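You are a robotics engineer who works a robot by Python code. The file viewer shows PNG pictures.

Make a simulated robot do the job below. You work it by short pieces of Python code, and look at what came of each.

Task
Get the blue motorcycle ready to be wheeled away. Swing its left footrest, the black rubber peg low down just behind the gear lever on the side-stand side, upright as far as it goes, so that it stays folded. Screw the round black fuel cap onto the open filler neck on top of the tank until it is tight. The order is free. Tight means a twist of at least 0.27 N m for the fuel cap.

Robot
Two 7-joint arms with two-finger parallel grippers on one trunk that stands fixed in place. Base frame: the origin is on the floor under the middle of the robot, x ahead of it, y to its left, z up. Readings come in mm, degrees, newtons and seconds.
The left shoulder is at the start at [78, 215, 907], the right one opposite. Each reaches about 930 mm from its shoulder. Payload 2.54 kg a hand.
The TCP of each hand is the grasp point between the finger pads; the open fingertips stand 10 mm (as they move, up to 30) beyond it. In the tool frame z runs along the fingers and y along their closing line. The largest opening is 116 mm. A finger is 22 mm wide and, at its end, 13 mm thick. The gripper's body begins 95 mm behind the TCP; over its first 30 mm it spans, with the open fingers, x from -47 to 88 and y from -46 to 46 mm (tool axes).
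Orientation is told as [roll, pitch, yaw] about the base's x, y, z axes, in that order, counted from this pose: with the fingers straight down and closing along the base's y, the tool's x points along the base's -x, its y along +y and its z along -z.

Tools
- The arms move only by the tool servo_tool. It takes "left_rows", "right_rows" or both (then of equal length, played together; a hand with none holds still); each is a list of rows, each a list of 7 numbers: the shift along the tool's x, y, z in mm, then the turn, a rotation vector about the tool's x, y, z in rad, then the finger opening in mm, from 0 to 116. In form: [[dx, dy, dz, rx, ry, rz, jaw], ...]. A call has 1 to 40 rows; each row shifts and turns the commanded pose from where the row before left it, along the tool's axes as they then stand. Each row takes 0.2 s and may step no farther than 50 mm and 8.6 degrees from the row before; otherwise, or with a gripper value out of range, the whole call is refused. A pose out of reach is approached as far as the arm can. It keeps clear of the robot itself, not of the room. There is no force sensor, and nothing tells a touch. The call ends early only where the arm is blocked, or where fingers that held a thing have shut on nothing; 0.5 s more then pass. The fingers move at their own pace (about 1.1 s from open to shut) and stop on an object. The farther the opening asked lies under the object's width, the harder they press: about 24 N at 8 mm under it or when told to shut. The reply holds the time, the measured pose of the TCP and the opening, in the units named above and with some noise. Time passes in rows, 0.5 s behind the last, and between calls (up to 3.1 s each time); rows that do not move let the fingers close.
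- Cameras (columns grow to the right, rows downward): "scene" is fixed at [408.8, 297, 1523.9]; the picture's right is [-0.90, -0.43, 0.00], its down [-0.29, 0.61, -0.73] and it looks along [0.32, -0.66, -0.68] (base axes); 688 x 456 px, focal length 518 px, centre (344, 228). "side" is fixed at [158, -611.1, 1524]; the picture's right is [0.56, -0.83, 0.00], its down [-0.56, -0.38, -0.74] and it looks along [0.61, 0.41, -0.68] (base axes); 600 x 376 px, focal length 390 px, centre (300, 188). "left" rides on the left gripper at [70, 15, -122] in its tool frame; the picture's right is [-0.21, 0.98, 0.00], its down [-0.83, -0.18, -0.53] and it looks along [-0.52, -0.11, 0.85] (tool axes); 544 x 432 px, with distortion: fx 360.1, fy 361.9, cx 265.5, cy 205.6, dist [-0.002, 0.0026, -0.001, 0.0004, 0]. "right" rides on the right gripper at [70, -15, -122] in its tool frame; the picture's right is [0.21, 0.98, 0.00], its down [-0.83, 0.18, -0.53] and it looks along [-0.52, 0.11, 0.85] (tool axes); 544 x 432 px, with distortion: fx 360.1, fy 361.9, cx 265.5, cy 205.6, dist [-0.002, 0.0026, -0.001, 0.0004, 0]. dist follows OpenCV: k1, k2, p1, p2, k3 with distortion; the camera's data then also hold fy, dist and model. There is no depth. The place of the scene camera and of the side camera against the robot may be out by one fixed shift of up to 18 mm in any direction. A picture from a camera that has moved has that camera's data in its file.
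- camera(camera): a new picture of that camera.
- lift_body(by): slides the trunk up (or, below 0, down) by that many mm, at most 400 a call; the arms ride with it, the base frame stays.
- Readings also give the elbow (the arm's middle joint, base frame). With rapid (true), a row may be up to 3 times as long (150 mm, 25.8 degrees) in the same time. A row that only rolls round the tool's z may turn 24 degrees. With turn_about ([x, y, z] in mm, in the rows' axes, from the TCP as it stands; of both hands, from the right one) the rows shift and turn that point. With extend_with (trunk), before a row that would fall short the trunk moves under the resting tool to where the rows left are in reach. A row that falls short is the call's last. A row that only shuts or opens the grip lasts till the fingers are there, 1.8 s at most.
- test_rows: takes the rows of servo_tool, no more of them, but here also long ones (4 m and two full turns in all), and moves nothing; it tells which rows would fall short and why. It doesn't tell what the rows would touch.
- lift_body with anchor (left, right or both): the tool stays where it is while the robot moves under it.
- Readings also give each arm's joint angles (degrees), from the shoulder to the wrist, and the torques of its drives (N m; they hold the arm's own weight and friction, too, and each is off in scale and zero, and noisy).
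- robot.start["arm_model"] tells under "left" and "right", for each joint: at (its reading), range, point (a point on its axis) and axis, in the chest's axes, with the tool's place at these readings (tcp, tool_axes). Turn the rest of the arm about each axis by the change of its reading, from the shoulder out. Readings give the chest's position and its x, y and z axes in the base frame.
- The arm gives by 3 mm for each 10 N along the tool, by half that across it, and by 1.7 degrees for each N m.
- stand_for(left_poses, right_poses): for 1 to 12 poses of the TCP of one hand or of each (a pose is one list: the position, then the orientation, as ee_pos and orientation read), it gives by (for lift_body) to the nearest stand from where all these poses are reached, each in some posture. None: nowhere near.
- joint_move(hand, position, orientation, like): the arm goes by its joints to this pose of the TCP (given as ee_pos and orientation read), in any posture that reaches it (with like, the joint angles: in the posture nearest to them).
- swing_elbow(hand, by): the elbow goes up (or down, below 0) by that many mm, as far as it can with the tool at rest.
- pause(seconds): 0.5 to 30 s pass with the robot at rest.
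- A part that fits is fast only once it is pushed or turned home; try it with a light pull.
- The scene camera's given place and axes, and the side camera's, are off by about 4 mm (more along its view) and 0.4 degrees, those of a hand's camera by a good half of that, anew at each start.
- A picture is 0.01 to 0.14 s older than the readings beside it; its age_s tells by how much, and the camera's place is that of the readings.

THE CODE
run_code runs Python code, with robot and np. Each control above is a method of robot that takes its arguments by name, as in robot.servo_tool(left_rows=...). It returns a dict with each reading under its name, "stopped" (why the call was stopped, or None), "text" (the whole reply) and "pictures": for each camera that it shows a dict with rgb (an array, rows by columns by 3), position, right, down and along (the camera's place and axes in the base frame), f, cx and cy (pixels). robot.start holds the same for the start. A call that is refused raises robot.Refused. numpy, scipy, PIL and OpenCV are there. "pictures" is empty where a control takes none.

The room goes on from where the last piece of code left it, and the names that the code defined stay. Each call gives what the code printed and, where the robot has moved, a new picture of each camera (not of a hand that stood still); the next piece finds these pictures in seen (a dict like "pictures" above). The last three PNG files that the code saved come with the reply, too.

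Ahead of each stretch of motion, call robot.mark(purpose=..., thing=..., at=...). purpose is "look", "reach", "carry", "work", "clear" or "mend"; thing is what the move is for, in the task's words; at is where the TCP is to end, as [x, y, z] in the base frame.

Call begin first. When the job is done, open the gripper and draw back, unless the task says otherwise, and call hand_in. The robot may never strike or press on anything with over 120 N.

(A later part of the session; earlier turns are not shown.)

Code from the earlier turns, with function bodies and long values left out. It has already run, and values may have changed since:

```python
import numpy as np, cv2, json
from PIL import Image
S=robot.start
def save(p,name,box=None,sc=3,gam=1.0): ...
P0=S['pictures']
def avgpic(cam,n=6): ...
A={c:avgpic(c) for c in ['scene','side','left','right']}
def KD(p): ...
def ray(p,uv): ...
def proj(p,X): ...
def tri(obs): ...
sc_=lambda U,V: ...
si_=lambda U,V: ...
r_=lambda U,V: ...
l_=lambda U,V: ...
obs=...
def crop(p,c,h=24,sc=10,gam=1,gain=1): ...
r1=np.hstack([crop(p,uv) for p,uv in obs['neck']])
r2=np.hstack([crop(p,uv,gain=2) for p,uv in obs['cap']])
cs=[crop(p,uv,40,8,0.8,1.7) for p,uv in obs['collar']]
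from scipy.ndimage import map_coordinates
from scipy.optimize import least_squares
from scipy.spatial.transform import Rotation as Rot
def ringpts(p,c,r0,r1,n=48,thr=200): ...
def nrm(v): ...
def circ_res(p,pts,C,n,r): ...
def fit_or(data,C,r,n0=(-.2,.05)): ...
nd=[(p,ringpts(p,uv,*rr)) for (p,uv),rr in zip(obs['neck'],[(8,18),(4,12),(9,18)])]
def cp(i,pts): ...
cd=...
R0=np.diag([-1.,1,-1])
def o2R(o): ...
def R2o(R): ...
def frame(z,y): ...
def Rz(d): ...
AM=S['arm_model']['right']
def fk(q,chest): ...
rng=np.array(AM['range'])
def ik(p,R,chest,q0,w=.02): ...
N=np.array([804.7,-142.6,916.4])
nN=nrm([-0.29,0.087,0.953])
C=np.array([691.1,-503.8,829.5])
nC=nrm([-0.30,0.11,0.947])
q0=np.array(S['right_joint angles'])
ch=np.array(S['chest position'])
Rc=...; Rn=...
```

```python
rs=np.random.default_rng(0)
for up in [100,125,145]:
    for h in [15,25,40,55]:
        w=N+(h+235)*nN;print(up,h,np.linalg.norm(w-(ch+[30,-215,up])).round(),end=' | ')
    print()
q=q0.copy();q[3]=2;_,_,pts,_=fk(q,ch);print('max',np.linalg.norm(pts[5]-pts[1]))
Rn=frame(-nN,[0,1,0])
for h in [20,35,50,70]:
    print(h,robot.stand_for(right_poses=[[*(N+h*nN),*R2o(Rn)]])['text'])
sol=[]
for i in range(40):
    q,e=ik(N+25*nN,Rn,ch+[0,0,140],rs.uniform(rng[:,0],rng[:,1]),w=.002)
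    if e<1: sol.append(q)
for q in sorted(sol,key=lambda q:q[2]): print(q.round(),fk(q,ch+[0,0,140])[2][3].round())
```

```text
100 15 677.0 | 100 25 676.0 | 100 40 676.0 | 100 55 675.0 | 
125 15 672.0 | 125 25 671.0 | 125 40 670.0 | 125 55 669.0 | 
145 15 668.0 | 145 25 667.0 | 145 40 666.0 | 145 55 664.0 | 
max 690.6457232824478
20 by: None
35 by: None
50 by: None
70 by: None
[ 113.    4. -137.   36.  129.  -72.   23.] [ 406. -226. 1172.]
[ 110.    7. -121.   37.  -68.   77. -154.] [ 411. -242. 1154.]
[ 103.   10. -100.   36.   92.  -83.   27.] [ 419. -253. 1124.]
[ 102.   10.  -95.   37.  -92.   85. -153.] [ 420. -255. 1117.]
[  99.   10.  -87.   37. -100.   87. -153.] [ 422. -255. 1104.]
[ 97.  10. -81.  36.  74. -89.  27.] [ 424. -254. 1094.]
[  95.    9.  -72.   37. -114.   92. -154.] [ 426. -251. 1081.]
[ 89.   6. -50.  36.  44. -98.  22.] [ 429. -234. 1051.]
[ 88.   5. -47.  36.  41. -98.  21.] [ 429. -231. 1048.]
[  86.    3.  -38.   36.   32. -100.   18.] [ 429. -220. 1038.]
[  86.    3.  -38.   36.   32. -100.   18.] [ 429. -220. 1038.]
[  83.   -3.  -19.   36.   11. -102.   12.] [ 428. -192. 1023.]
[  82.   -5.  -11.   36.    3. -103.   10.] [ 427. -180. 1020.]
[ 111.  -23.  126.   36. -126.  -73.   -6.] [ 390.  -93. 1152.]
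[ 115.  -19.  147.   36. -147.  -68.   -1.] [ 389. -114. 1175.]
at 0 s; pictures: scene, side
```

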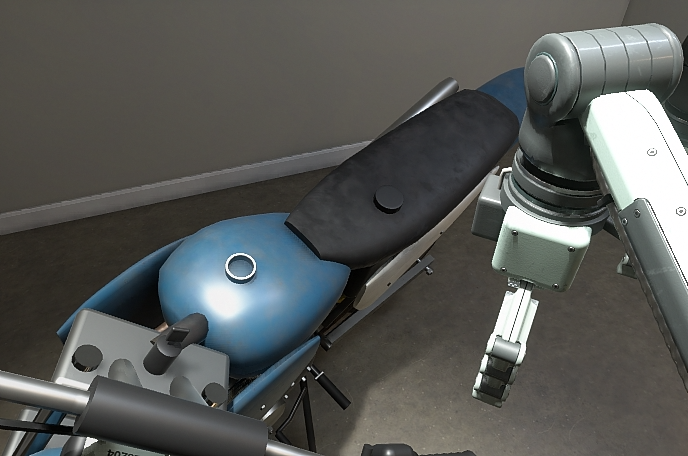

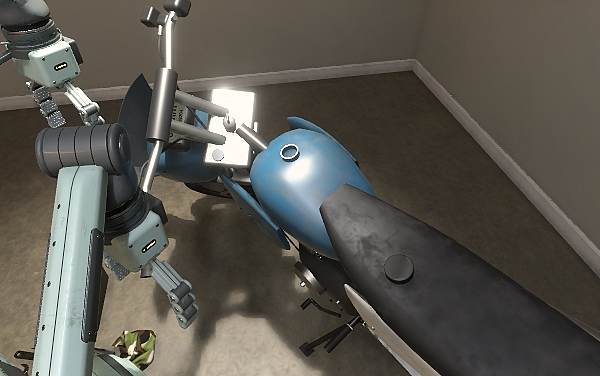

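```python
last=S
def cur(r=None):
    r=r or last
    return np.array(r['right_ee_pos'],float),o2R(r['right_orientation'])
def rows_from(p,R,poses):
    rows=[]
    for p2,R2,j in poses:
        rows.append([*(R.T@(p2-p)),*Rot.from_matrix(R.T@R2).as_rotvec(),j]);p,R=p2,R2
    return [[float(v) for v in r] for r in rows]
p,R=cur()
Rc=frame(-nC,[0,1,0])
print(robot.test_rows(right_rows=rows_from(p,R,[(C+70*nC,Rc,80),(C+12*nC,Rc,80)]))['text'])
print(robot.test_rows(right_rows=rows_from(p,R,[(N+40*nN,Rn,80)]))['text'])
print('cap',robot.stand_for(right_poses=[[*(C+12*nC),*R2o(Rc)]])['text'])
for dx in [0,-10,-20,-40,-60,-100]:
    print(dx,[robot.stand_for(right_poses=[[*(N+25*nN+[dx,0,0]),*R2o(Rn@Rz(y))]])['text'] for y in [0,90]])
```

```text
right hand would fall short: row 1, 2 (row 1: joint 7 at its end (1 is at the shoulder); short by 12.0 mm and 0.0 degrees; another posture of the arm reaches the last pose; with extend_with the robot looks for a place from which the rows are in reach)
right hand would fall short: row 1 (row 1: joint 2 at its end (1 is at the shoulder); short by 216.0 mm and 7.0 degrees; the last pose is in reach with the trunk moved by 50.0 mm; with extend_with the robot looks for a place from which the rows are in reach)
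cap by: 100.0
0 ['by: None', 'by: None']
-10 ['by: None', 'by: None']
-20 ['by: None', 'by: None']
-40 ['by: 100.0', 'by: 100.0']
-60 ['by: 100.0', 'by: 100.0']
-100 ['by: 100.0', 'by: 100.0']
at 0 s; pictures: scene, side
```

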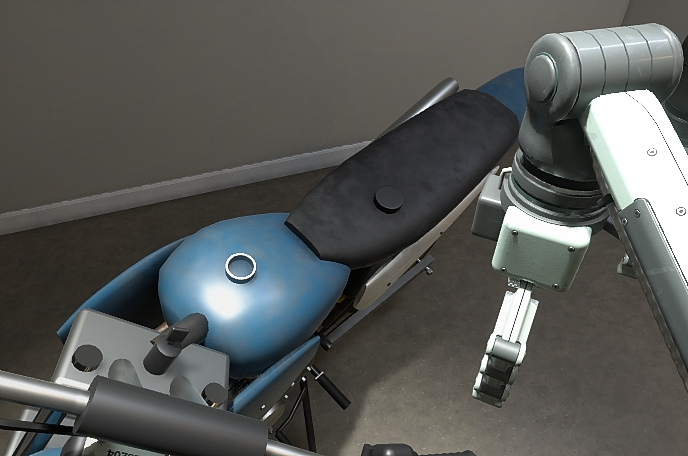

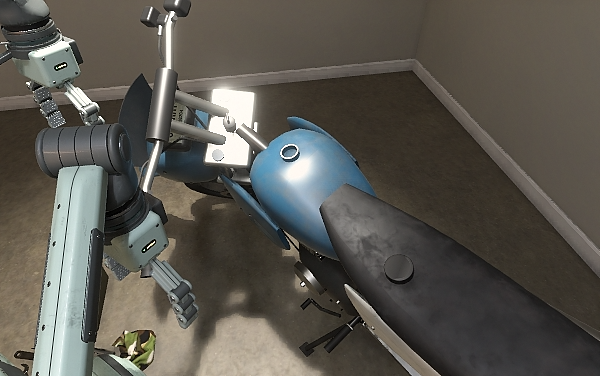

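```python
def toolcam(p,pose):
    t,R=pose;q=dict(p);q['position']=R.T@(p['position']-t)
    for k in ['right','down','along']: q[k]=R.T@p[k]
    return q
TC=toolcam(P0['right'],cur(S));print(TC['position'],TC['right'],TC['down'],TC['along'])
def onplane(p,uv,X,n):
    o,d=ray(p,uv);n=np.array(n,float);return o+d*((np.array(X)-o)@n)/(d@n)
for uv,y in [((121.6,121.6),-58),((122,173),-58),((97,144),-58),((98,199),-58),((404.4,180.6),58),((385.2,223),58),((427,211),58),((403,254),58)]:
    print(onplane(TC,uv,[0,y,0],[0,1,0]))
chU=ch+[0,0,130]
for yaw in [0,15,30]:
    Rc=frame(-nC,[0,1,0])@Rz(yaw)
    for s in [[110,35,-120,55,-60,70,-150],[95,40,-100,55,-80,70,-150]]:
        q,e=ik(C+75*nC,Rc,chU,np.array(s,float));print(yaw,q.round(),round(e,1),fk(q,chU)[2][3].round())
Rc=frame(-nC,[0,1,0])@Rz(20)
qh,e=ik(C+75*nC,Rc,chU,np.array([110,35,-120,55,-60,70,-150.]))
for s in np.linspace(0,1,11):
    t,R,pts,_=fk(q0+(qh-q0)*s,chU);print(t.round(),R[:,2].round(2),pts[3].round(),pts[5].round())
```

```text
[  70.125  -14.478 -120.9  ] [ 0.215  0.977 -0.   ] [-0.827  0.182 -0.533] [-0.52   0.115  0.846]
[ 13.414 -58.     11.885]
[ -9.314 -58.     12.797]
[ 14.181 -58.    -11.718]
[ -6.592 -58.    -12.38 ]
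[12.52  58.    12.797]
[-8.94  58.    11.873]
[ 13.159  58.    -11.491]
[ -7.601  58.    -11.171]
0 [ 123.   57. -128.   71.  -80.   70. -169.] 0.0 [ 259. -499. 1137.]
0 [ 107.   60. -102.   71.  -92.   79. -168.] 0.0 [ 261. -510. 1089.]
15 [ 123.   56. -129.   71.  -79.   70. -154.] 0.0 [ 259. -498. 1138.]
15 [ 107.   60. -102.   71.  -92.   79. -153.] 0.0 [ 262. -510. 1089.]
30 [ 123.   56. -130.   71.  -79.   70. -139.] 0.0 [ 259. -497. 1140.]
30 [ 107.   60. -102.   71.  -92.   79. -138.] 0.0 [ 262. -510. 1089.]
[ 296. -281. 1202.] [-0.  0. -1.] [  61. -469. 1277.] [ 296. -281. 1437.]
[ 319. -352. 1192.] [ 0.12  0.18 -0.98] [  29. -501. 1233.] [ 291. -393. 1422.]
[ 343. -417. 1162.] [ 0.22  0.32 -0.92] [  15. -528. 1182.] [ 291. -492. 1378.]
[ 374. -467. 1113.] [ 0.29  0.42 -0.86] [  19. -547. 1131.] [ 306. -566. 1315.]
[ 415. -492. 1054.] [ 0.32  0.49 -0.81] [  41. -560. 1086.] [ 339. -608. 1243.]
[ 464. -494.  993.] [ 0.32  0.53 -0.79] [  76. -565. 1053.] [ 389. -618. 1178.]
[ 514. -478.  940.] [ 0.29  0.52 -0.8 ] [ 120. -563. 1037.] [ 446. -600. 1128.]
[ 561. -457.  899.] [ 0.26  0.46 -0.85] [ 166. -555. 1038.] [ 501. -565. 1098.]
[ 603. -446.  874.] [ 0.24  0.33 -0.91] [ 208. -540. 1058.] [ 547. -524. 1088.]
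[ 639. -457.  872.] [ 0.25  0.14 -0.96] [ 240. -521. 1092.] [ 580. -490. 1097.]
[ 669. -496.  901.] [ 0.3  -0.11 -0.95] [ 259. -498. 1139.] [ 598. -470. 1123.]
at 0 s; pictures: none, as the robot has not moved
```

```python
Rc=frame(-nC,[0,1,0])@Rz(15)
ph=C+110*nC
qh,e=ik(ph,Rc,chU,np.array([115,55,-115,70,-85,75,-153.]))
robot.mark(purpose='reach',thing='fuel cap',at=[float(v) for v in C+14*nC])
last=robot.lift_body(by=130);print(last['text'])
last=robot.joint_move(hand='right',position=[float(v) for v in ph],orientation=[float(v) for v in R2o(Rc)],like=[float(v) for v in qh]);print(last['text'])
```

```text
t: 2.1
left_ee_pos: [407.4, 1.8, 1286.3]
left_orientation: [-0.2, 0.1, 0.1]
left_finger_gap: 116.1
left_joint angles: [158.7, 5.5, -116.2, 57.8, -23.8, 115.2, -128.7]
left_joint torques: [8.78, 5.47, 2.9, -6.41, 0.01, 0.11, -0.08]
left_elbow: [213.0, 230.3, 1356.6]
right_ee_pos: [293.9, -280.8, 1201.7]
right_orientation: [0.0, 0.1, 0.1]
right_finger_gap: 116.1
right_joint angles: [7.8, 131.3, 40.8, 103.2, -31.6, 115.1, -139.3]
right_joint torques: [4.67, 8.63, 4.15, -6.37, 0.07, 0.06, -0.02]
right_elbow: [59.4, -469.4, 1275.9]
trunk travel left (down, up): [-273.0, 16.0]
chest position: [47.8, -0.1, 1035.2]
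chest axes: [[1.0, 0.0, -0.0001], [0.0, 1.0, 0.0001], [0.0001, -0.0001, 1.0]]
t: 7.0
left_ee_pos: [407.2, 1.6, 1286.6]
left_orientation: [-0.2, 0.1, 0.1]
left_finger_gap: 116.1
left_joint angles: [158.1, 5.8, -114.9, 58.0, -24.7, 115.3, -128.0]
left_joint torques: [8.97, 6.17, 2.92, -6.35, 0.02, 0.04, -0.05]
left_elbow: [215.5, 232.8, 1359.7]
right_ee_pos: [657.4, -492.7, 934.0]
right_orientation: [-1.5, -18.4, -15.6]
right_finger_gap: 116.1
right_joint angles: [116.5, 60.0, -111.0, 72.3, -87.8, 80.2, -153.3]
right_joint torques: [18.3, -5.64, 8.18, -1.67, -0.37, -0.53, 0.04]
right_elbow: [253.8, -508.0, 1118.9]
trunk travel left (down, up): [-273.0, 16.0]
chest position: [47.6, -0.3, 1037.8]
chest axes: [[1.0, 0.0, 0.0], [0.0, 1.0, 0.0001], [0.0, -0.0001, 1.0]]
at 7 s; pictures: scene, right, left, side
```

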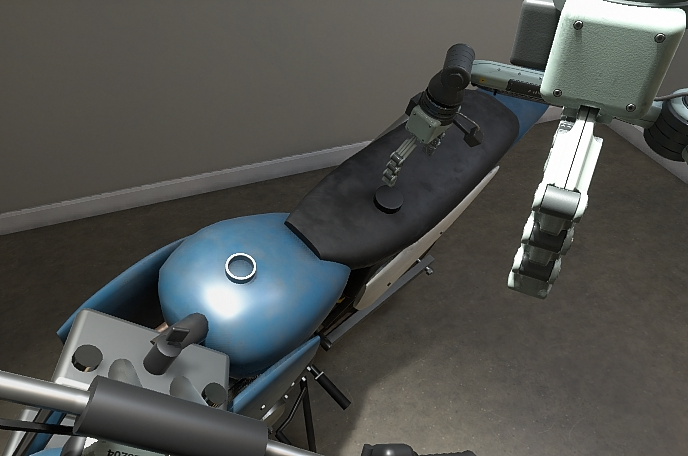

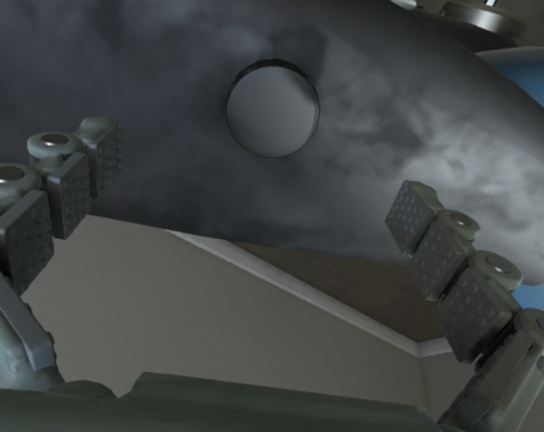

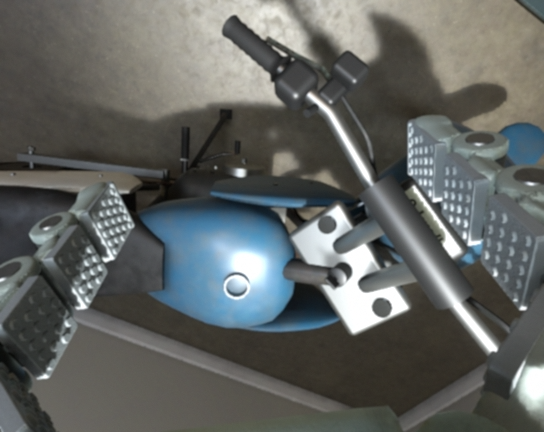

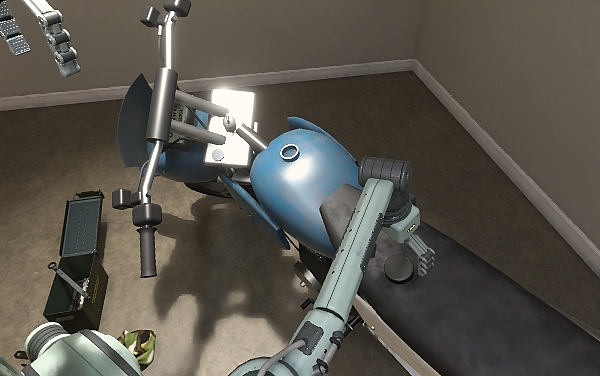

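```python
B={c:avgpic(c) for c in ['scene','side','left','right']};poseB=cur()
save(B['right'],'a.png',(212,45,332,170),8,0.7)
TC=toolcam(B['right'],cur());print(TC['position'],TC['right'],TC['down'],TC['along'])
print(proj(B['right'],C))
print(tri([(B['right'],np.array([272.,112.])),obs['cap'][2]]))
print(tri([(B['right'],np.array([272.,112.]))]+obs['cap']))
```

```text
[  70.228  -14.067 -121.678] [0.214 0.977 0.   ] [-0.826  0.181 -0.534] [-0.521  0.114  0.846]
[[265.379 109.261]]
(array([ 695.2, -500.4,  826.3]), [array([-0.6, -0.5]), array([0.3, 0.2])])
(array([ 690.9, -502.3,  830.4]), [array([-4.5, -2.1]), array([-1.9, -0.2]), array([-2.6, -0. ]), array([-2.7,  0.3])])
at 7 s; pictures: a.png
```

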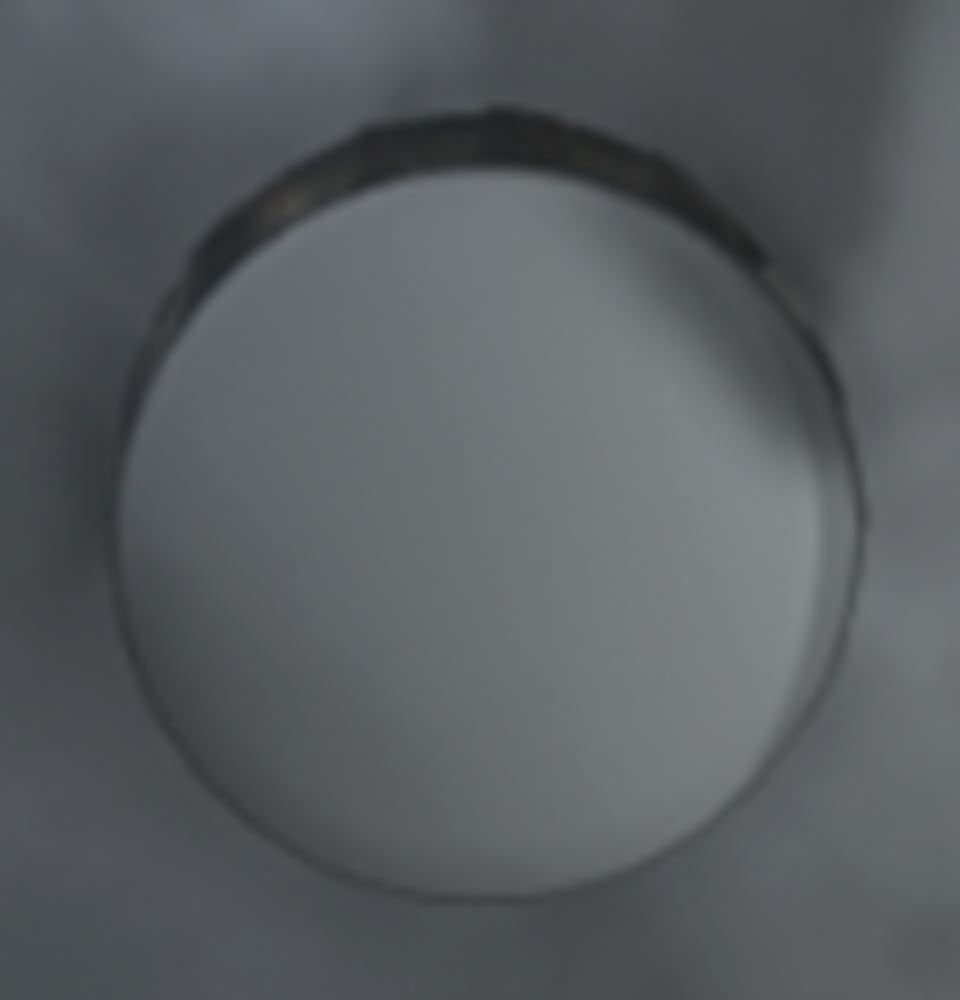

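```python
for D_ in (A,B):
    for k in D_: D_[k]['name']=k
def corr(p,x):
    q=dict(p);R=np.array([p['right'],p['down'],p['along']]).T
    q['position']=p['position']+R@x[:3];R2=R@Rot.from_rotvec(np.radians(x[3:6])).as_matrix()
    q['right'],q['down'],q['along']=R2.T;return q
TCn=dict(B['right']);TCn.update(position=np.array([70.1,-14.6,-121.5]),right=nrm([.2145,.9767,0]),down=nrm([-.8265,.1815,-.533]),along=nrm([-.5205,.1145,.846]))
obs['cap'].append((B['right'],np.array([272.9,111.8])))
obs['neck']=[(p,cv2.fitEllipse(pts.astype(np.float32))[0]) for p,pts in nd]
pts=ringpts(B['left'],(237,286),7,15);nd.append((B['left'],pts));obs['neck'].append((B['left'],cv2.fitEllipse(pts.astype(np.float32))[0]))
use=['neck','cap','pegtip','collar','foot','geartip','bolt','panel tip','shroud tip']
names=['scene','side','left','right']
pads=[((121.6,121.6),1,-1),((122,173),-1,-1),((404.4,180.6),1,1),((385.2,223),-1,1)]
def bundle():
    X0=[tri(obs[k])[0] for k in use]
    def f(x):
        c={n:x[6*i:6*i+6] for i,n in enumerate(names)};sh=x[24:27];r=[]
        for n in names: r+=list(c[n]/(np.array([3,3,5,.3,.3,.3])*(1 if n in names[:2] else .55)))
        r+=list(sh/8)
        for uv,sx,sy in pads: r+=list((proj(corr(TCn,c['right']),[sx*x[27],sy*x[28],x[29]])[0]-uv)/.8)
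        r+=[(x[27]-11)/.4,(x[28]-58.3)/.6,(x[29]-10)/1.5]
        for i,k in enumerate(use):
            for p,uv in obs[k]:
                X=x[30+3*i:33+3*i]+(sh if p['name'] in names[:2] else 0)
                r+=list((proj(corr(p,c[p['name']]),X)[0]-uv)/(.4 if k in('neck','cap','collar') else .7))
        return np.array(r)
    s=least_squares(f,np.r_[np.zeros(27),11,58,10,np.ravel(X0)])
    sd=np.sqrt(np.diag(np.linalg.inv(s.jac.T@s.jac)))
    print(s.x[:24].reshape(4,6),s.x[24:30],s.cost)
    for i,k in enumerate(use): print(k,s.x[30+3*i:33+3*i].round(1),sd[30+3*i:33+3*i].round(1))
    return s.x,{k:s.x[30+3*i:33+3*i] for i,k in enumerate(use)}
bx,PT=bundle()
cB=(B['right'],np.array([212,45])+np.array([(112,530),(150,380),(250,250),(370,186),(490,168),(620,195),(760,275),(832,385),(862,520),(828,690),(715,820),(600,882),(480,902),(330,868),(210,780),(140,660)])/8)
print(fit_or(cd+[cB],PT['cap'],30))
print(fit_or([cB],PT['cap'],30))
print(fit_or(nd,PT['neck'],22))
t,R=cur();print(R.T@(PT['cap']-t))
```

```text
[[-1.424 -0.379  5.373  0.085 -0.065  0.091]
 [-2.071 -0.515 -2.725 -0.02  -0.194  0.087]
 [ 1.594  0.335  1.45  -0.14   0.287 -0.053]
 [-0.127  2.169 -1.186 -0.007 -0.016 -0.097]] [-3.861 -4.362 -0.041 11.121 58.48  10.678] 11.416052954013447
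neck [ 805.2 -136.1  921.2] [2.5 1.4 2.6]
cap [ 694.4 -499.3  830.8] [1.8 0.5 2.6]
pegtip [ 711.5 -339.6  213.7] [3.3 1.9 7.6]
collar [ 813.  -370.4  250.1] [3.5 1.6 6.7]
foot [ 757.7 -228.4    9.6] [ 5.1  2.3 12.6]
geartip [ 799.1 -179.2  211.3] [4.9 2.1 9.6]
bolt [ 832.2 -159.3  308.7] [4.9 2.1 8.4]
panel tip [ 689.5 -383.4  677.5] [2.4 1.2 3.6]
shroud tip [ 693.8 -176.3  752.6] [2.3 1.3 3.1]
(array([-0.298,  0.118,  0.947]), np.float64(30.51), array([-4.69,  0.66, -3.08, -1.68, -0.29,  1.56, -0.59, -0.19]), np.float64(0.41))
(array([-0.272,  0.096,  0.958]), np.float64(30.59), array([-0.45, -0.41]), np.float64(0.18))
(array([-0.289,  0.077,  0.954]), np.float64(22.12), array([-4.49, -0.19, -2.41, -1.61,  2.86,  0.8 ,  3.14,  0.69]), np.float64(0.3))
[ -2.896   6.494 109.636]
at 7 s; pictures: none, as the robot has not moved
```

```python
from scipy.spatial.transform import Slerp
def interp(p,R,j,p2,R2,j2,n,ease=True):
    rv=Rot.from_matrix(R.T@R2).as_rotvec();out=[]
    for i in range(1,n+1):
        s=i/n
        if ease: s=.5*s+.5*(3*s*s-2*s**3)
        out.append((p+(p2-p)*s,R@Rot.from_rotvec(rv*s).as_matrix(),j+(j2-j)*s))
    return out
def show(r):
    print('t',r['t'],'stopped',r['stopped'])
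    for k in ['right_ee_pos','right_orientation','right_finger_gap','right_joint angles','right_joint torques','right_elbow','chest position']: print(' ',k,r[k])
def play(poses,start=None,**kw):
    global last,cmd
    p,R=start or cur()
    last=robot.servo_tool(right_rows=rows_from(p,R,poses),**kw);cmd=poses[-1][:2]
    show(last);t,Rm=cur();print('  err tool',cmd[1].T@(t-cmd[0]),np.degrees(Rot.from_matrix(cmd[1].T@Rm).as_rotvec()))
L=lambda v:[float(a) for a in v]
cmd=(ph,Rc)
C=PT['cap'].copy();nC=nrm([-.29,.10,.952]);N=PT['neck'].copy()
Rc=frame(-nC,[0,1,0])@Rz(15)
robot.mark(purpose='reach',thing='fuel cap',at=L(C+35*nC))
play(interp(*cmd,76,C+35*nC,Rc,76,6),cmd)
```

```text
t 8.7 stopped None
  right_ee_pos [683.7, -497.2, 864.7]
  right_orientation [-1.0, -18.1, -15.7]
  right_finger_gap 76.0
  right_joint angles [107.7, 57.0, -111.0, 66.7, -87.3, 72.4, -154.9]
  right_joint torques [19.3, -3.59, 7.59, -1.66, -0.37, -0.57, 0.06]
  right_elbow [276.9, -498.7, 1093.0]
  chest position [47.6, -0.2, 1037.8]
  err tool [-0.062 -1.536 -0.614] [-0.019 -0.268  0.009]
at 9 s; pictures: scene, right, side
```

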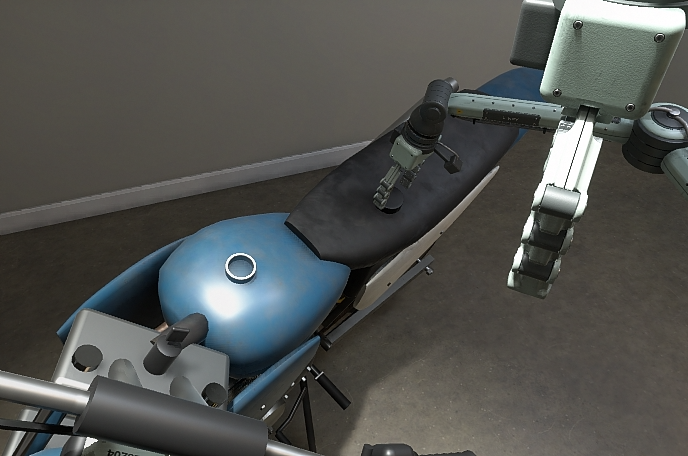

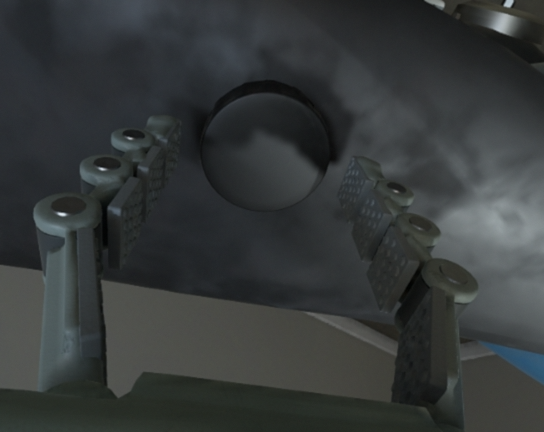

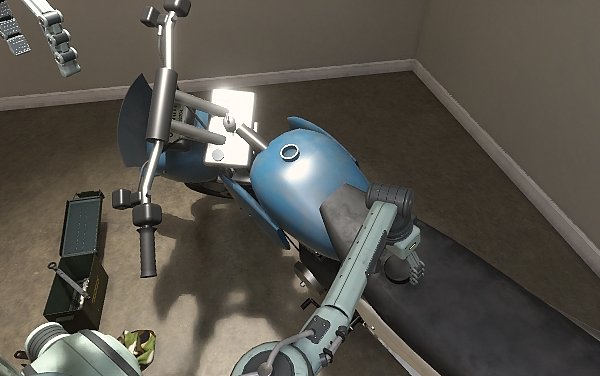

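```python
Cc=avgpic('right');Cc['name']='right';poseC=cur()
save(Cc,'a.png',(150,65,380,225),6,0.55)
```

```text
at 9 s; pictures: a.png
```

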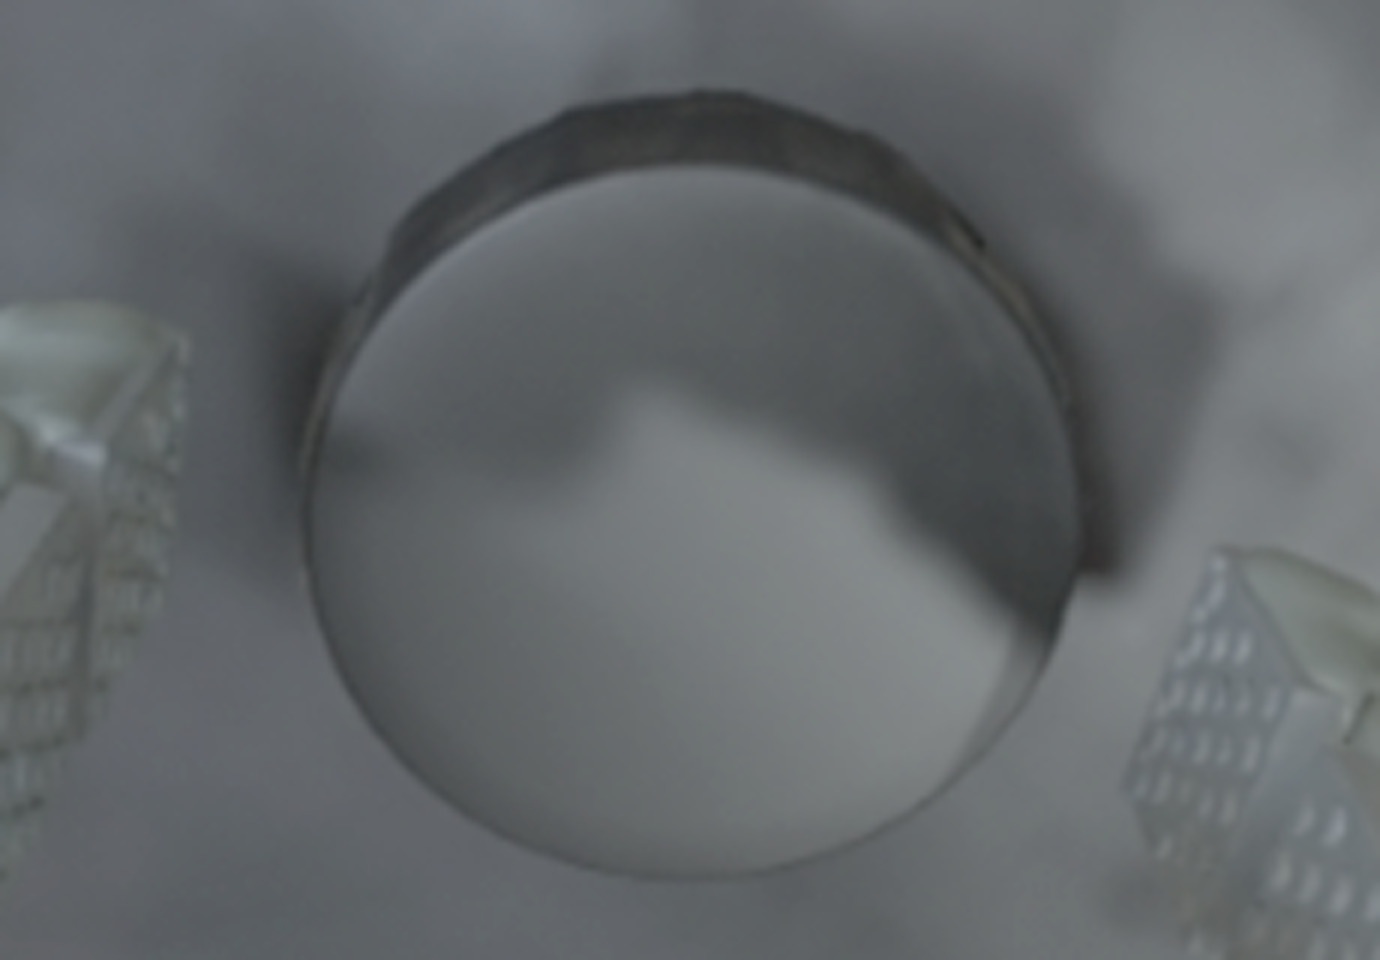

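```python
cr=bx[18:24];T=corr(TCn,cr)
u=lambda pts:np.array([150,65])+np.array(pts,float)/6
def fingers(p4):
    s=least_squares(lambda x:np.concatenate([proj(T,[x[0]+sx*11.1,x[1]+sy*x[2],x[3]])[0]-uv for uv,(sx,sy) in zip(p4,[(1,-1),(-1,-1),(1,1),(-1,1)])]+[x[:2]*5]),[0,0,38,22]);return s.x,s.fun
p4=u([(187,336),(163,608),(1213,546),(1123,788)])
print(fingers(p4))
for uv,y in zip(p4,[-38.5,-38.5,38.5,38.5]): print(onplane(T,uv,[0,y,0],[0,1,0]))
cC=u([(305,525),(335,395),(420,272),(550,192),(690,165),(830,188),(960,262),(1050,380),(1083,520),(1045,665),(940,793),(820,860),(690,880),(550,855),(430,782),(340,660)])
def fitc(p,pts,r,C0,n0,fixn=False):
    def f(x): return np.r_[circ_res(p,pts,x[:3],nrm(np.array(n0)+[x[3],x[4],0]),r),x[3:]*(1000 if fixn else .01)]
    s=least_squares(f,[*C0,0,0]);return s.x[:3],nrm(np.array(n0)+[s.x[3],s.x[4],0]),np.std(s.fun)
for r in [30,30.5]:
    print(r,fitc(T,cC,r,[0,0,35],[0,0,1]),fitc(T,cC,r,[0,0,35],[0,0,1],True))
data=[(corr(Cc,cr),cC),(corr(cB[0],cr),cB[1]),(corr(cd[2][0],cr),cd[2][1])]
s=least_squares(lambda x:np.concatenate([circ_res(p,pts,x[:3],nrm([x[3],x[4],1]),x[5]) for p,pts in data]),[*C,-.3,.1,30])
print(s.x,nrm([s.x[3],s.x[4],1]),np.std(s.fun));t,R=cur();print(R.T@(s.x[:3]-t))
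c0=fitc(T,cC,30.3,[0,0,35],[0,0,1],True)[0]
for h in [14,16,18,20]: print(h,circ_res(T,u([(570,112),(640,97),(720,90),(850,132),(410,212),(490,155)]),c0+[0,0,h],np.array([0,0,1.]),30.3))
```

```text
(array([-0.04 , -0.059, 38.48 , 25.931]), array([ 0.557, -0.973,  0.   , -0.204,  0.418, -0.004, -0.277,  1.057, -0.199, -0.296]))
[ 11.072 -38.5    24.666]
[-11.244 -38.5    25.924]
[10.76  38.5   26.587]
[-10.706  38.5    26.225]
30 (array([-0.478,  0.867, 30.985]), array([-0.001, -0.015,  1.   ]), np.float64(0.12331643643783614)) (array([-0.522,  0.795, 31.07 ]), array([-0., -0.,  1.]), np.float64(0.140156248025381))
30.5 (array([-1.635,  1.123, 33.562]), array([-0.001, -0.015,  1.   ]), np.float64(0.12537171092341656)) (array([-1.679,  1.05 , 33.648]), array([-0., -0.,  1.]), np.float64(0.14249194983436822))
[ 697.126 -499.823  830.616   -0.311    0.096   30.797] [-0.295  0.091  0.951] 0.5583854276860614
[-2.371  1.748 36.609]
14 [1.716 1.644 1.95  1.153 1.734 1.29 ]
16 [1.288 1.184 1.487 0.744 1.513 0.935]
18 [0.863 0.724 1.025 0.339 1.302 0.586]
20 [ 0.439  0.264  0.562 -0.062  1.104  0.242]
at 9 s; pictures: none, as the robot has not moved
```

```python
pg=cmd[0]+cmd[1]@np.array([-1.8,0.4,19.2])
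robot.mark(purpose='reach',thing='fuel cap',at=L(pg))
play(interp(*cmd,76,pg,Rc,76,3)+[(pg,Rc,48)],cmd)
Dd=avgpic('right');save(Dd,'a.png',(150,75,380,245),6,0.55)
```

```text
t 10.5 stopped None
  right_ee_pos [692.2, -498.3, 845.2]
  right_orientation [-1.0, -17.9, -15.7]
  right_finger_gap 63.7
  right_joint angles [105.3, 55.9, -110.8, 64.4, -87.0, 70.4, -155.8]
  right_joint torques [19.32, -3.02, 7.37, -1.83, -0.18, -0.52, -0.01]
  right_elbow [284.7, -494.6, 1084.6]
  chest position [47.5, -0.2, 1037.8]
  err tool [-0.364 -0.319  1.321] [-0.019 -0.068  0.006]
at 11 s; pictures: scene, right, side, a.png
```

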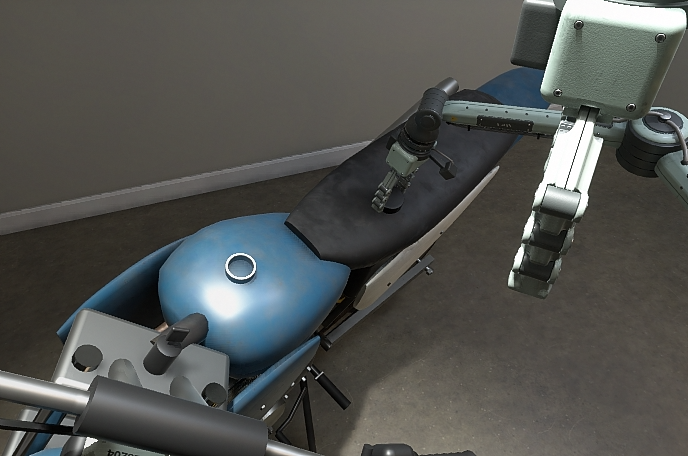

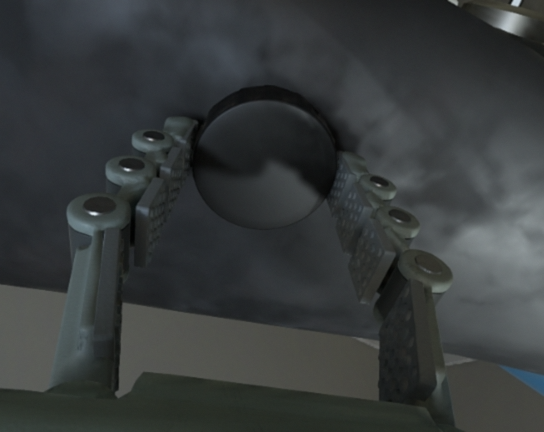

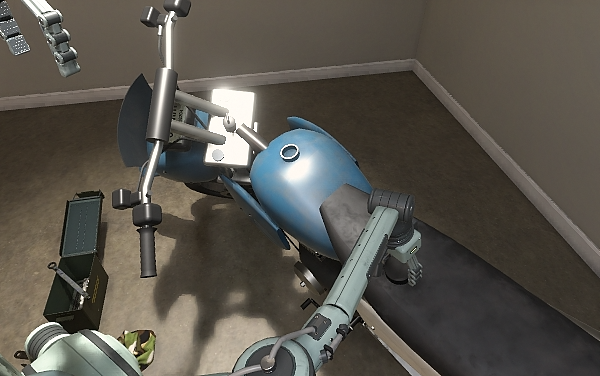

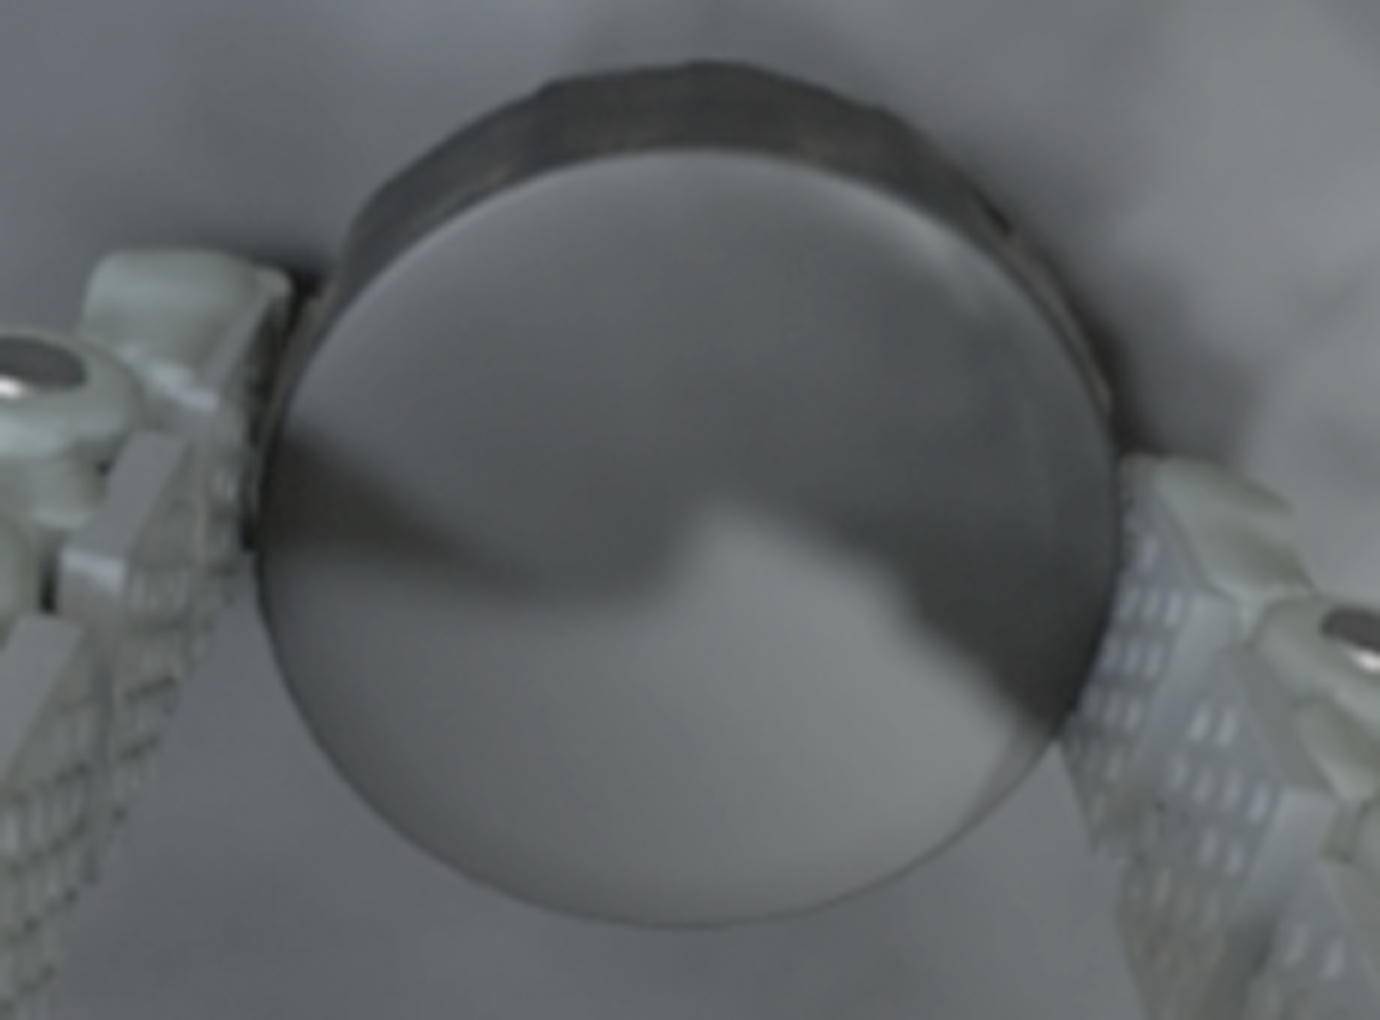

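```python
Dd['name']='right'
u=lambda pts:np.array([150,75])+np.array(pts,float)/6
cD=u([(255,545),(290,395),(390,258),(540,175),(700,148),(850,178),(980,260),(1080,385),(1124,540),(1075,710),(955,840),(830,905),(690,930),(540,905),(400,820),(295,685)])
for r in [30.5,31,31.5,32]: print(r,fitc(T,cD,r,[0,0,15],[0,0,1]))
data=[(corr(Dd,cr),cD),(corr(Cc,cr),cC),(corr(cB[0],cr),cB[1]),(corr(cd[2][0],cr),cd[2][1])]
for r in [30.5,31,31.5,32]: print(r,[fitc(p,pts,r,C,nC,True)[0].round(1) for p,pts in data])
def bez(P,n):
    P=np.array(P,float);from math import comb
    k=len(P)-1;ts=np.linspace(0,1,400)
    c=sum(comb(k,i)*((1-ts)**(k-i)*ts**i)[:,None]*P[i] for i in range(k+1))
    d=np.r_[0,np.cumsum(np.linalg.norm(np.diff(c,axis=0),axis=1))];d/=d[-1]
    ss=np.arange(1,n+1)/n;ss=.25*ss+.75*(3*ss**2-2*ss**3)
    return np.array([[np.interp(s,d,c[:,a]) for a in range(3)] for s in ss]),ss
def curve(P,Ra,Rb,ja,jb,n):
    pts,ss=bez(P,n);rv=Rot.from_matrix(Ra.T@Rb).as_rotvec()
    return [(p,Ra@Rot.from_rotvec(rv*s).as_matrix(),ja+(jb-ja)*s) for p,s in zip(pts,ss)]
Rn=frame(-nN,[0,1,0])@Rz(0)
pn=N+62*nN
carry=curve([cmd[0],cmd[0]+130*nC,pn+[-45,-150,15],pn],Rc,Rn,48,48,14)
for c in carry: print(c[0].round(),round((c[0]-N)@nN))
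print(robot.test_rows(right_rows=rows_from(*cmd,carry+[(N+15*nN,Rn,48),(N+15*nN,Rn@Rz(150),48),(N+15*nN,Rn@Rz(300),48)]))['text'])
```

```text
30.5 (array([ 0.395,  0.171, 14.677]), array([0.004, 0.008, 1.   ]), np.float64(0.21203566322070383))
31 (array([-0.728,  0.411, 16.945]), array([0.004, 0.008, 1.   ]), np.float64(0.2155116573645445))
31.5 (array([-1.851,  0.651, 19.213]), array([0.004, 0.008, 1.   ]), np.float64(0.2189876503202354))
32 (array([-2.974,  0.891, 21.481]), array([0.004, 0.008, 1.   ]), np.float64(0.22246364404407995))
30.5 [array([ 695.3, -500.1,  832.6]), array([ 695.9, -499.7,  832.9]), array([ 695.1, -499.1,  833.3]), array([ 696.8, -500.1,  830.2])]
31 [array([ 697.1, -500.4,  830.8]), array([ 697.8, -500. ,  830.8]), array([ 697.4, -499.5,  830.1]), array([ 704.5, -503.5,  824.2])]
31.5 [array([ 698.8, -500.7,  829. ]), array([ 699.7, -500.3,  828.7]), array([ 699.7, -499.9,  826.8]), array([ 712.2, -506.8,  818.2])]
32 [array([ 700.6, -501. ,  827.2]), array([ 701.5, -500.6,  826.7]), array([ 702. , -500.3,  823.6]), array([ 719.9, -510.2,  812.2])]
[ 688. -496.  858.] -57
[ 684. -489.  878.] -36
[ 682. -474.  903.] -11
[ 685. -450.  927.] 13
[ 693. -417.  946.] 32
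[ 704. -380.  961.] 46
[ 717. -340.  972.] 56
[ 731. -299.  979.] 62
[ 744. -260.  982.] 65
[ 757. -223.  984.] 66
[ 768. -191.  984.] 66
[ 777. -163.  983.] 65
[ 784. -143.  981.] 63
[ 787. -131.  980.] 62
every row is in reach
at 11 s; pictures: scene, side
```

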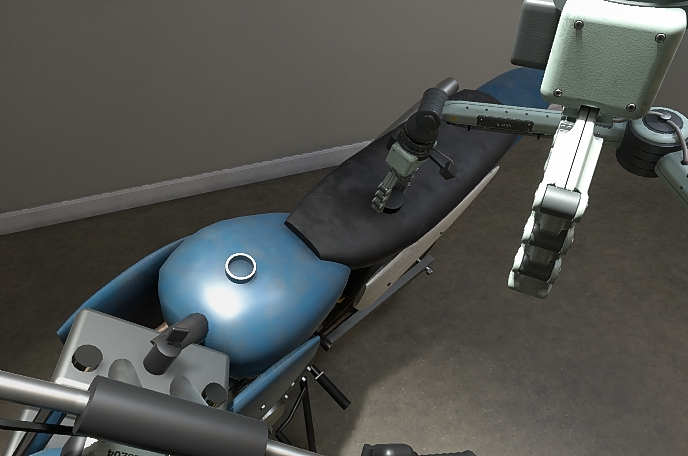

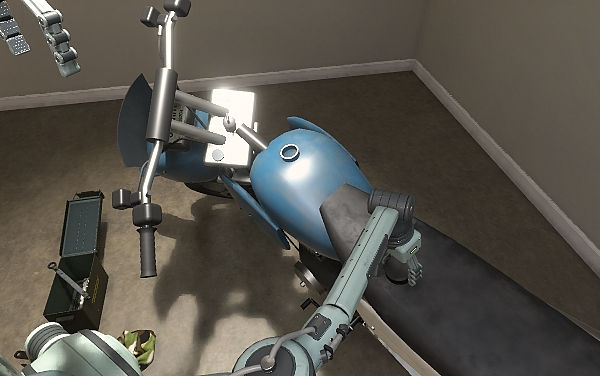

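```python
pv=N+70*nN-Rn[:,1]*100-Rn[:,0]*8
robot.mark(purpose='carry',thing='fuel cap',at=L(pv))
play(curve([cmd[0],cmd[0]+120*nC,pv+[-35,-120,0],pv],Rc,Rn,48,48,11),cmd)
```

```text
t 13.2 stopped None
  right_ee_pos [789.7, -228.5, 999.4]
  right_orientation [-4.9, -16.8, -0.3]
  right_finger_gap 63.7
  right_joint angles [110.8, 15.9, -105.8, 34.5, -80.4, 86.5, -162.0]
  right_joint torques [24.79, -0.63, 4.57, -2.53, -0.34, -0.6, 0.05]
  right_elbow [398.6, -291.7, 1151.5]
  chest position [47.1, -0.3, 1036.8]
  err tool [ 0.048  1.086 -1.034] [-0.004  0.149  0.275]
at 13 s; pictures: scene, right, side
```

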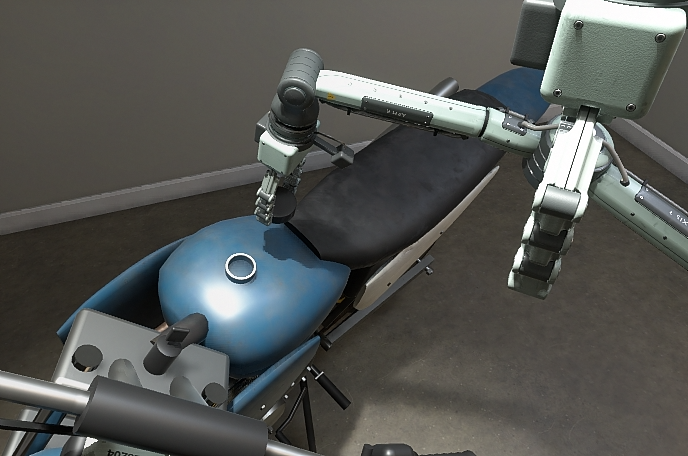

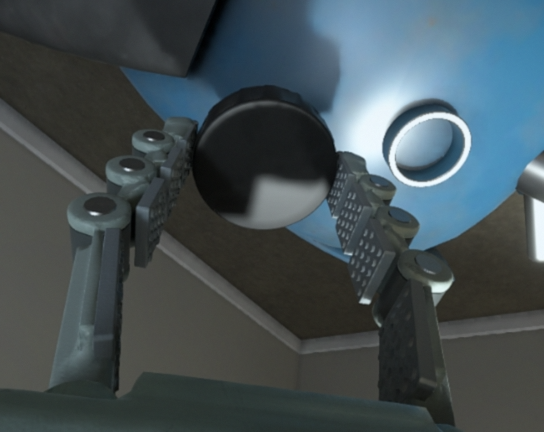

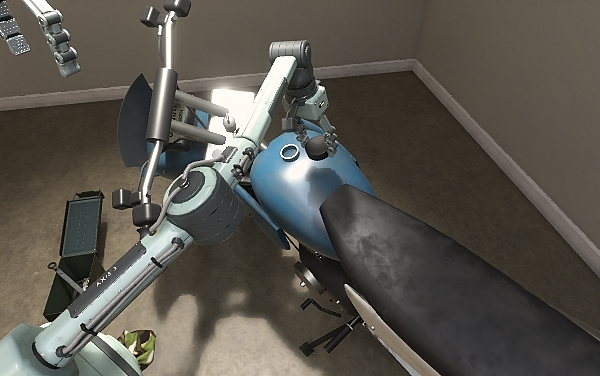

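```python
E={c:avgpic(c) for c in names};poseE=cur()
for k in E:E[k]['name']=k
save(E['right'],'a.png',(370,88,490,200),8,1)
def ringpts2(p,c,r0,r1,n=48):
    g=p['rgb'][...,0].astype(float);out=[]
    for a in np.linspace(0,2*np.pi,n,endpoint=False):
        rs=np.arange(r0,r1,.1)
        v=map_coordinates(g,[c[1]-.5+rs*np.sin(a),c[0]-.5+rs*np.cos(a)],order=1)
        sco=v[45:-45]-np.maximum(v[:-90],v[90:]);k=np.argmax(sco)+45
        d=np.gradient(v);i=k-45+np.argmax(d[k-45:k]);j=k+np.argmin(d[k:k+45])
        r=(rs[i]+rs[j])/2;out.append([c[0]+r*np.cos(a),c[1]+r*np.sin(a)])
    return np.array(out)
pe=ringpts2(E['right'],(429,150),24,52)
print(cv2.fitEllipse(pe.astype(np.float32)))
for r in [21.8,22,22.25,22.5]: print(r,fitc(corr(E['right'],cr),pe,r,N,nN))
t,R=cur()
print(proj(E['scene'],t+R@[0,0,15.5]),proj(E['side'],t+R@[0,0,15.5]),proj(E['left'],t+R@[0,0,15.5]))
Image.fromarray(np.hstack([crop(E['scene'],(279,203),30,8,.6),crop(E['side'],(318,143),30,8,.6),crop(E['left'],proj(E['left'],t+R@[0,0,15.5])[0],30,8,.6)])).save('b.png')
```

```text
((429.9521484375, 149.75009155273438), (62.68312454223633, 81.31317138671875), 56.491127014160156)
21.8 (array([ 807.32 , -137.983,  920.72 ]), array([-0.288,  0.084,  0.954]), np.float64(0.18464374350177676))
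22 (array([ 808.43 , -137.107,  919.078]), array([-0.288,  0.084,  0.954]), np.float64(0.18633772281813535))
22.25 (array([ 809.818, -136.013,  917.025]), array([-0.288,  0.084,  0.954]), np.float64(0.18845519697394297))
22.5 (array([ 811.205, -134.919,  914.973]), array([-0.288,  0.084,  0.954]), np.float64(0.19057267109671272))
[[269.641 202.739]] [[316.387 143.766]] [[183.7   319.003]]
at 13 s; pictures: a.png, b.png
```

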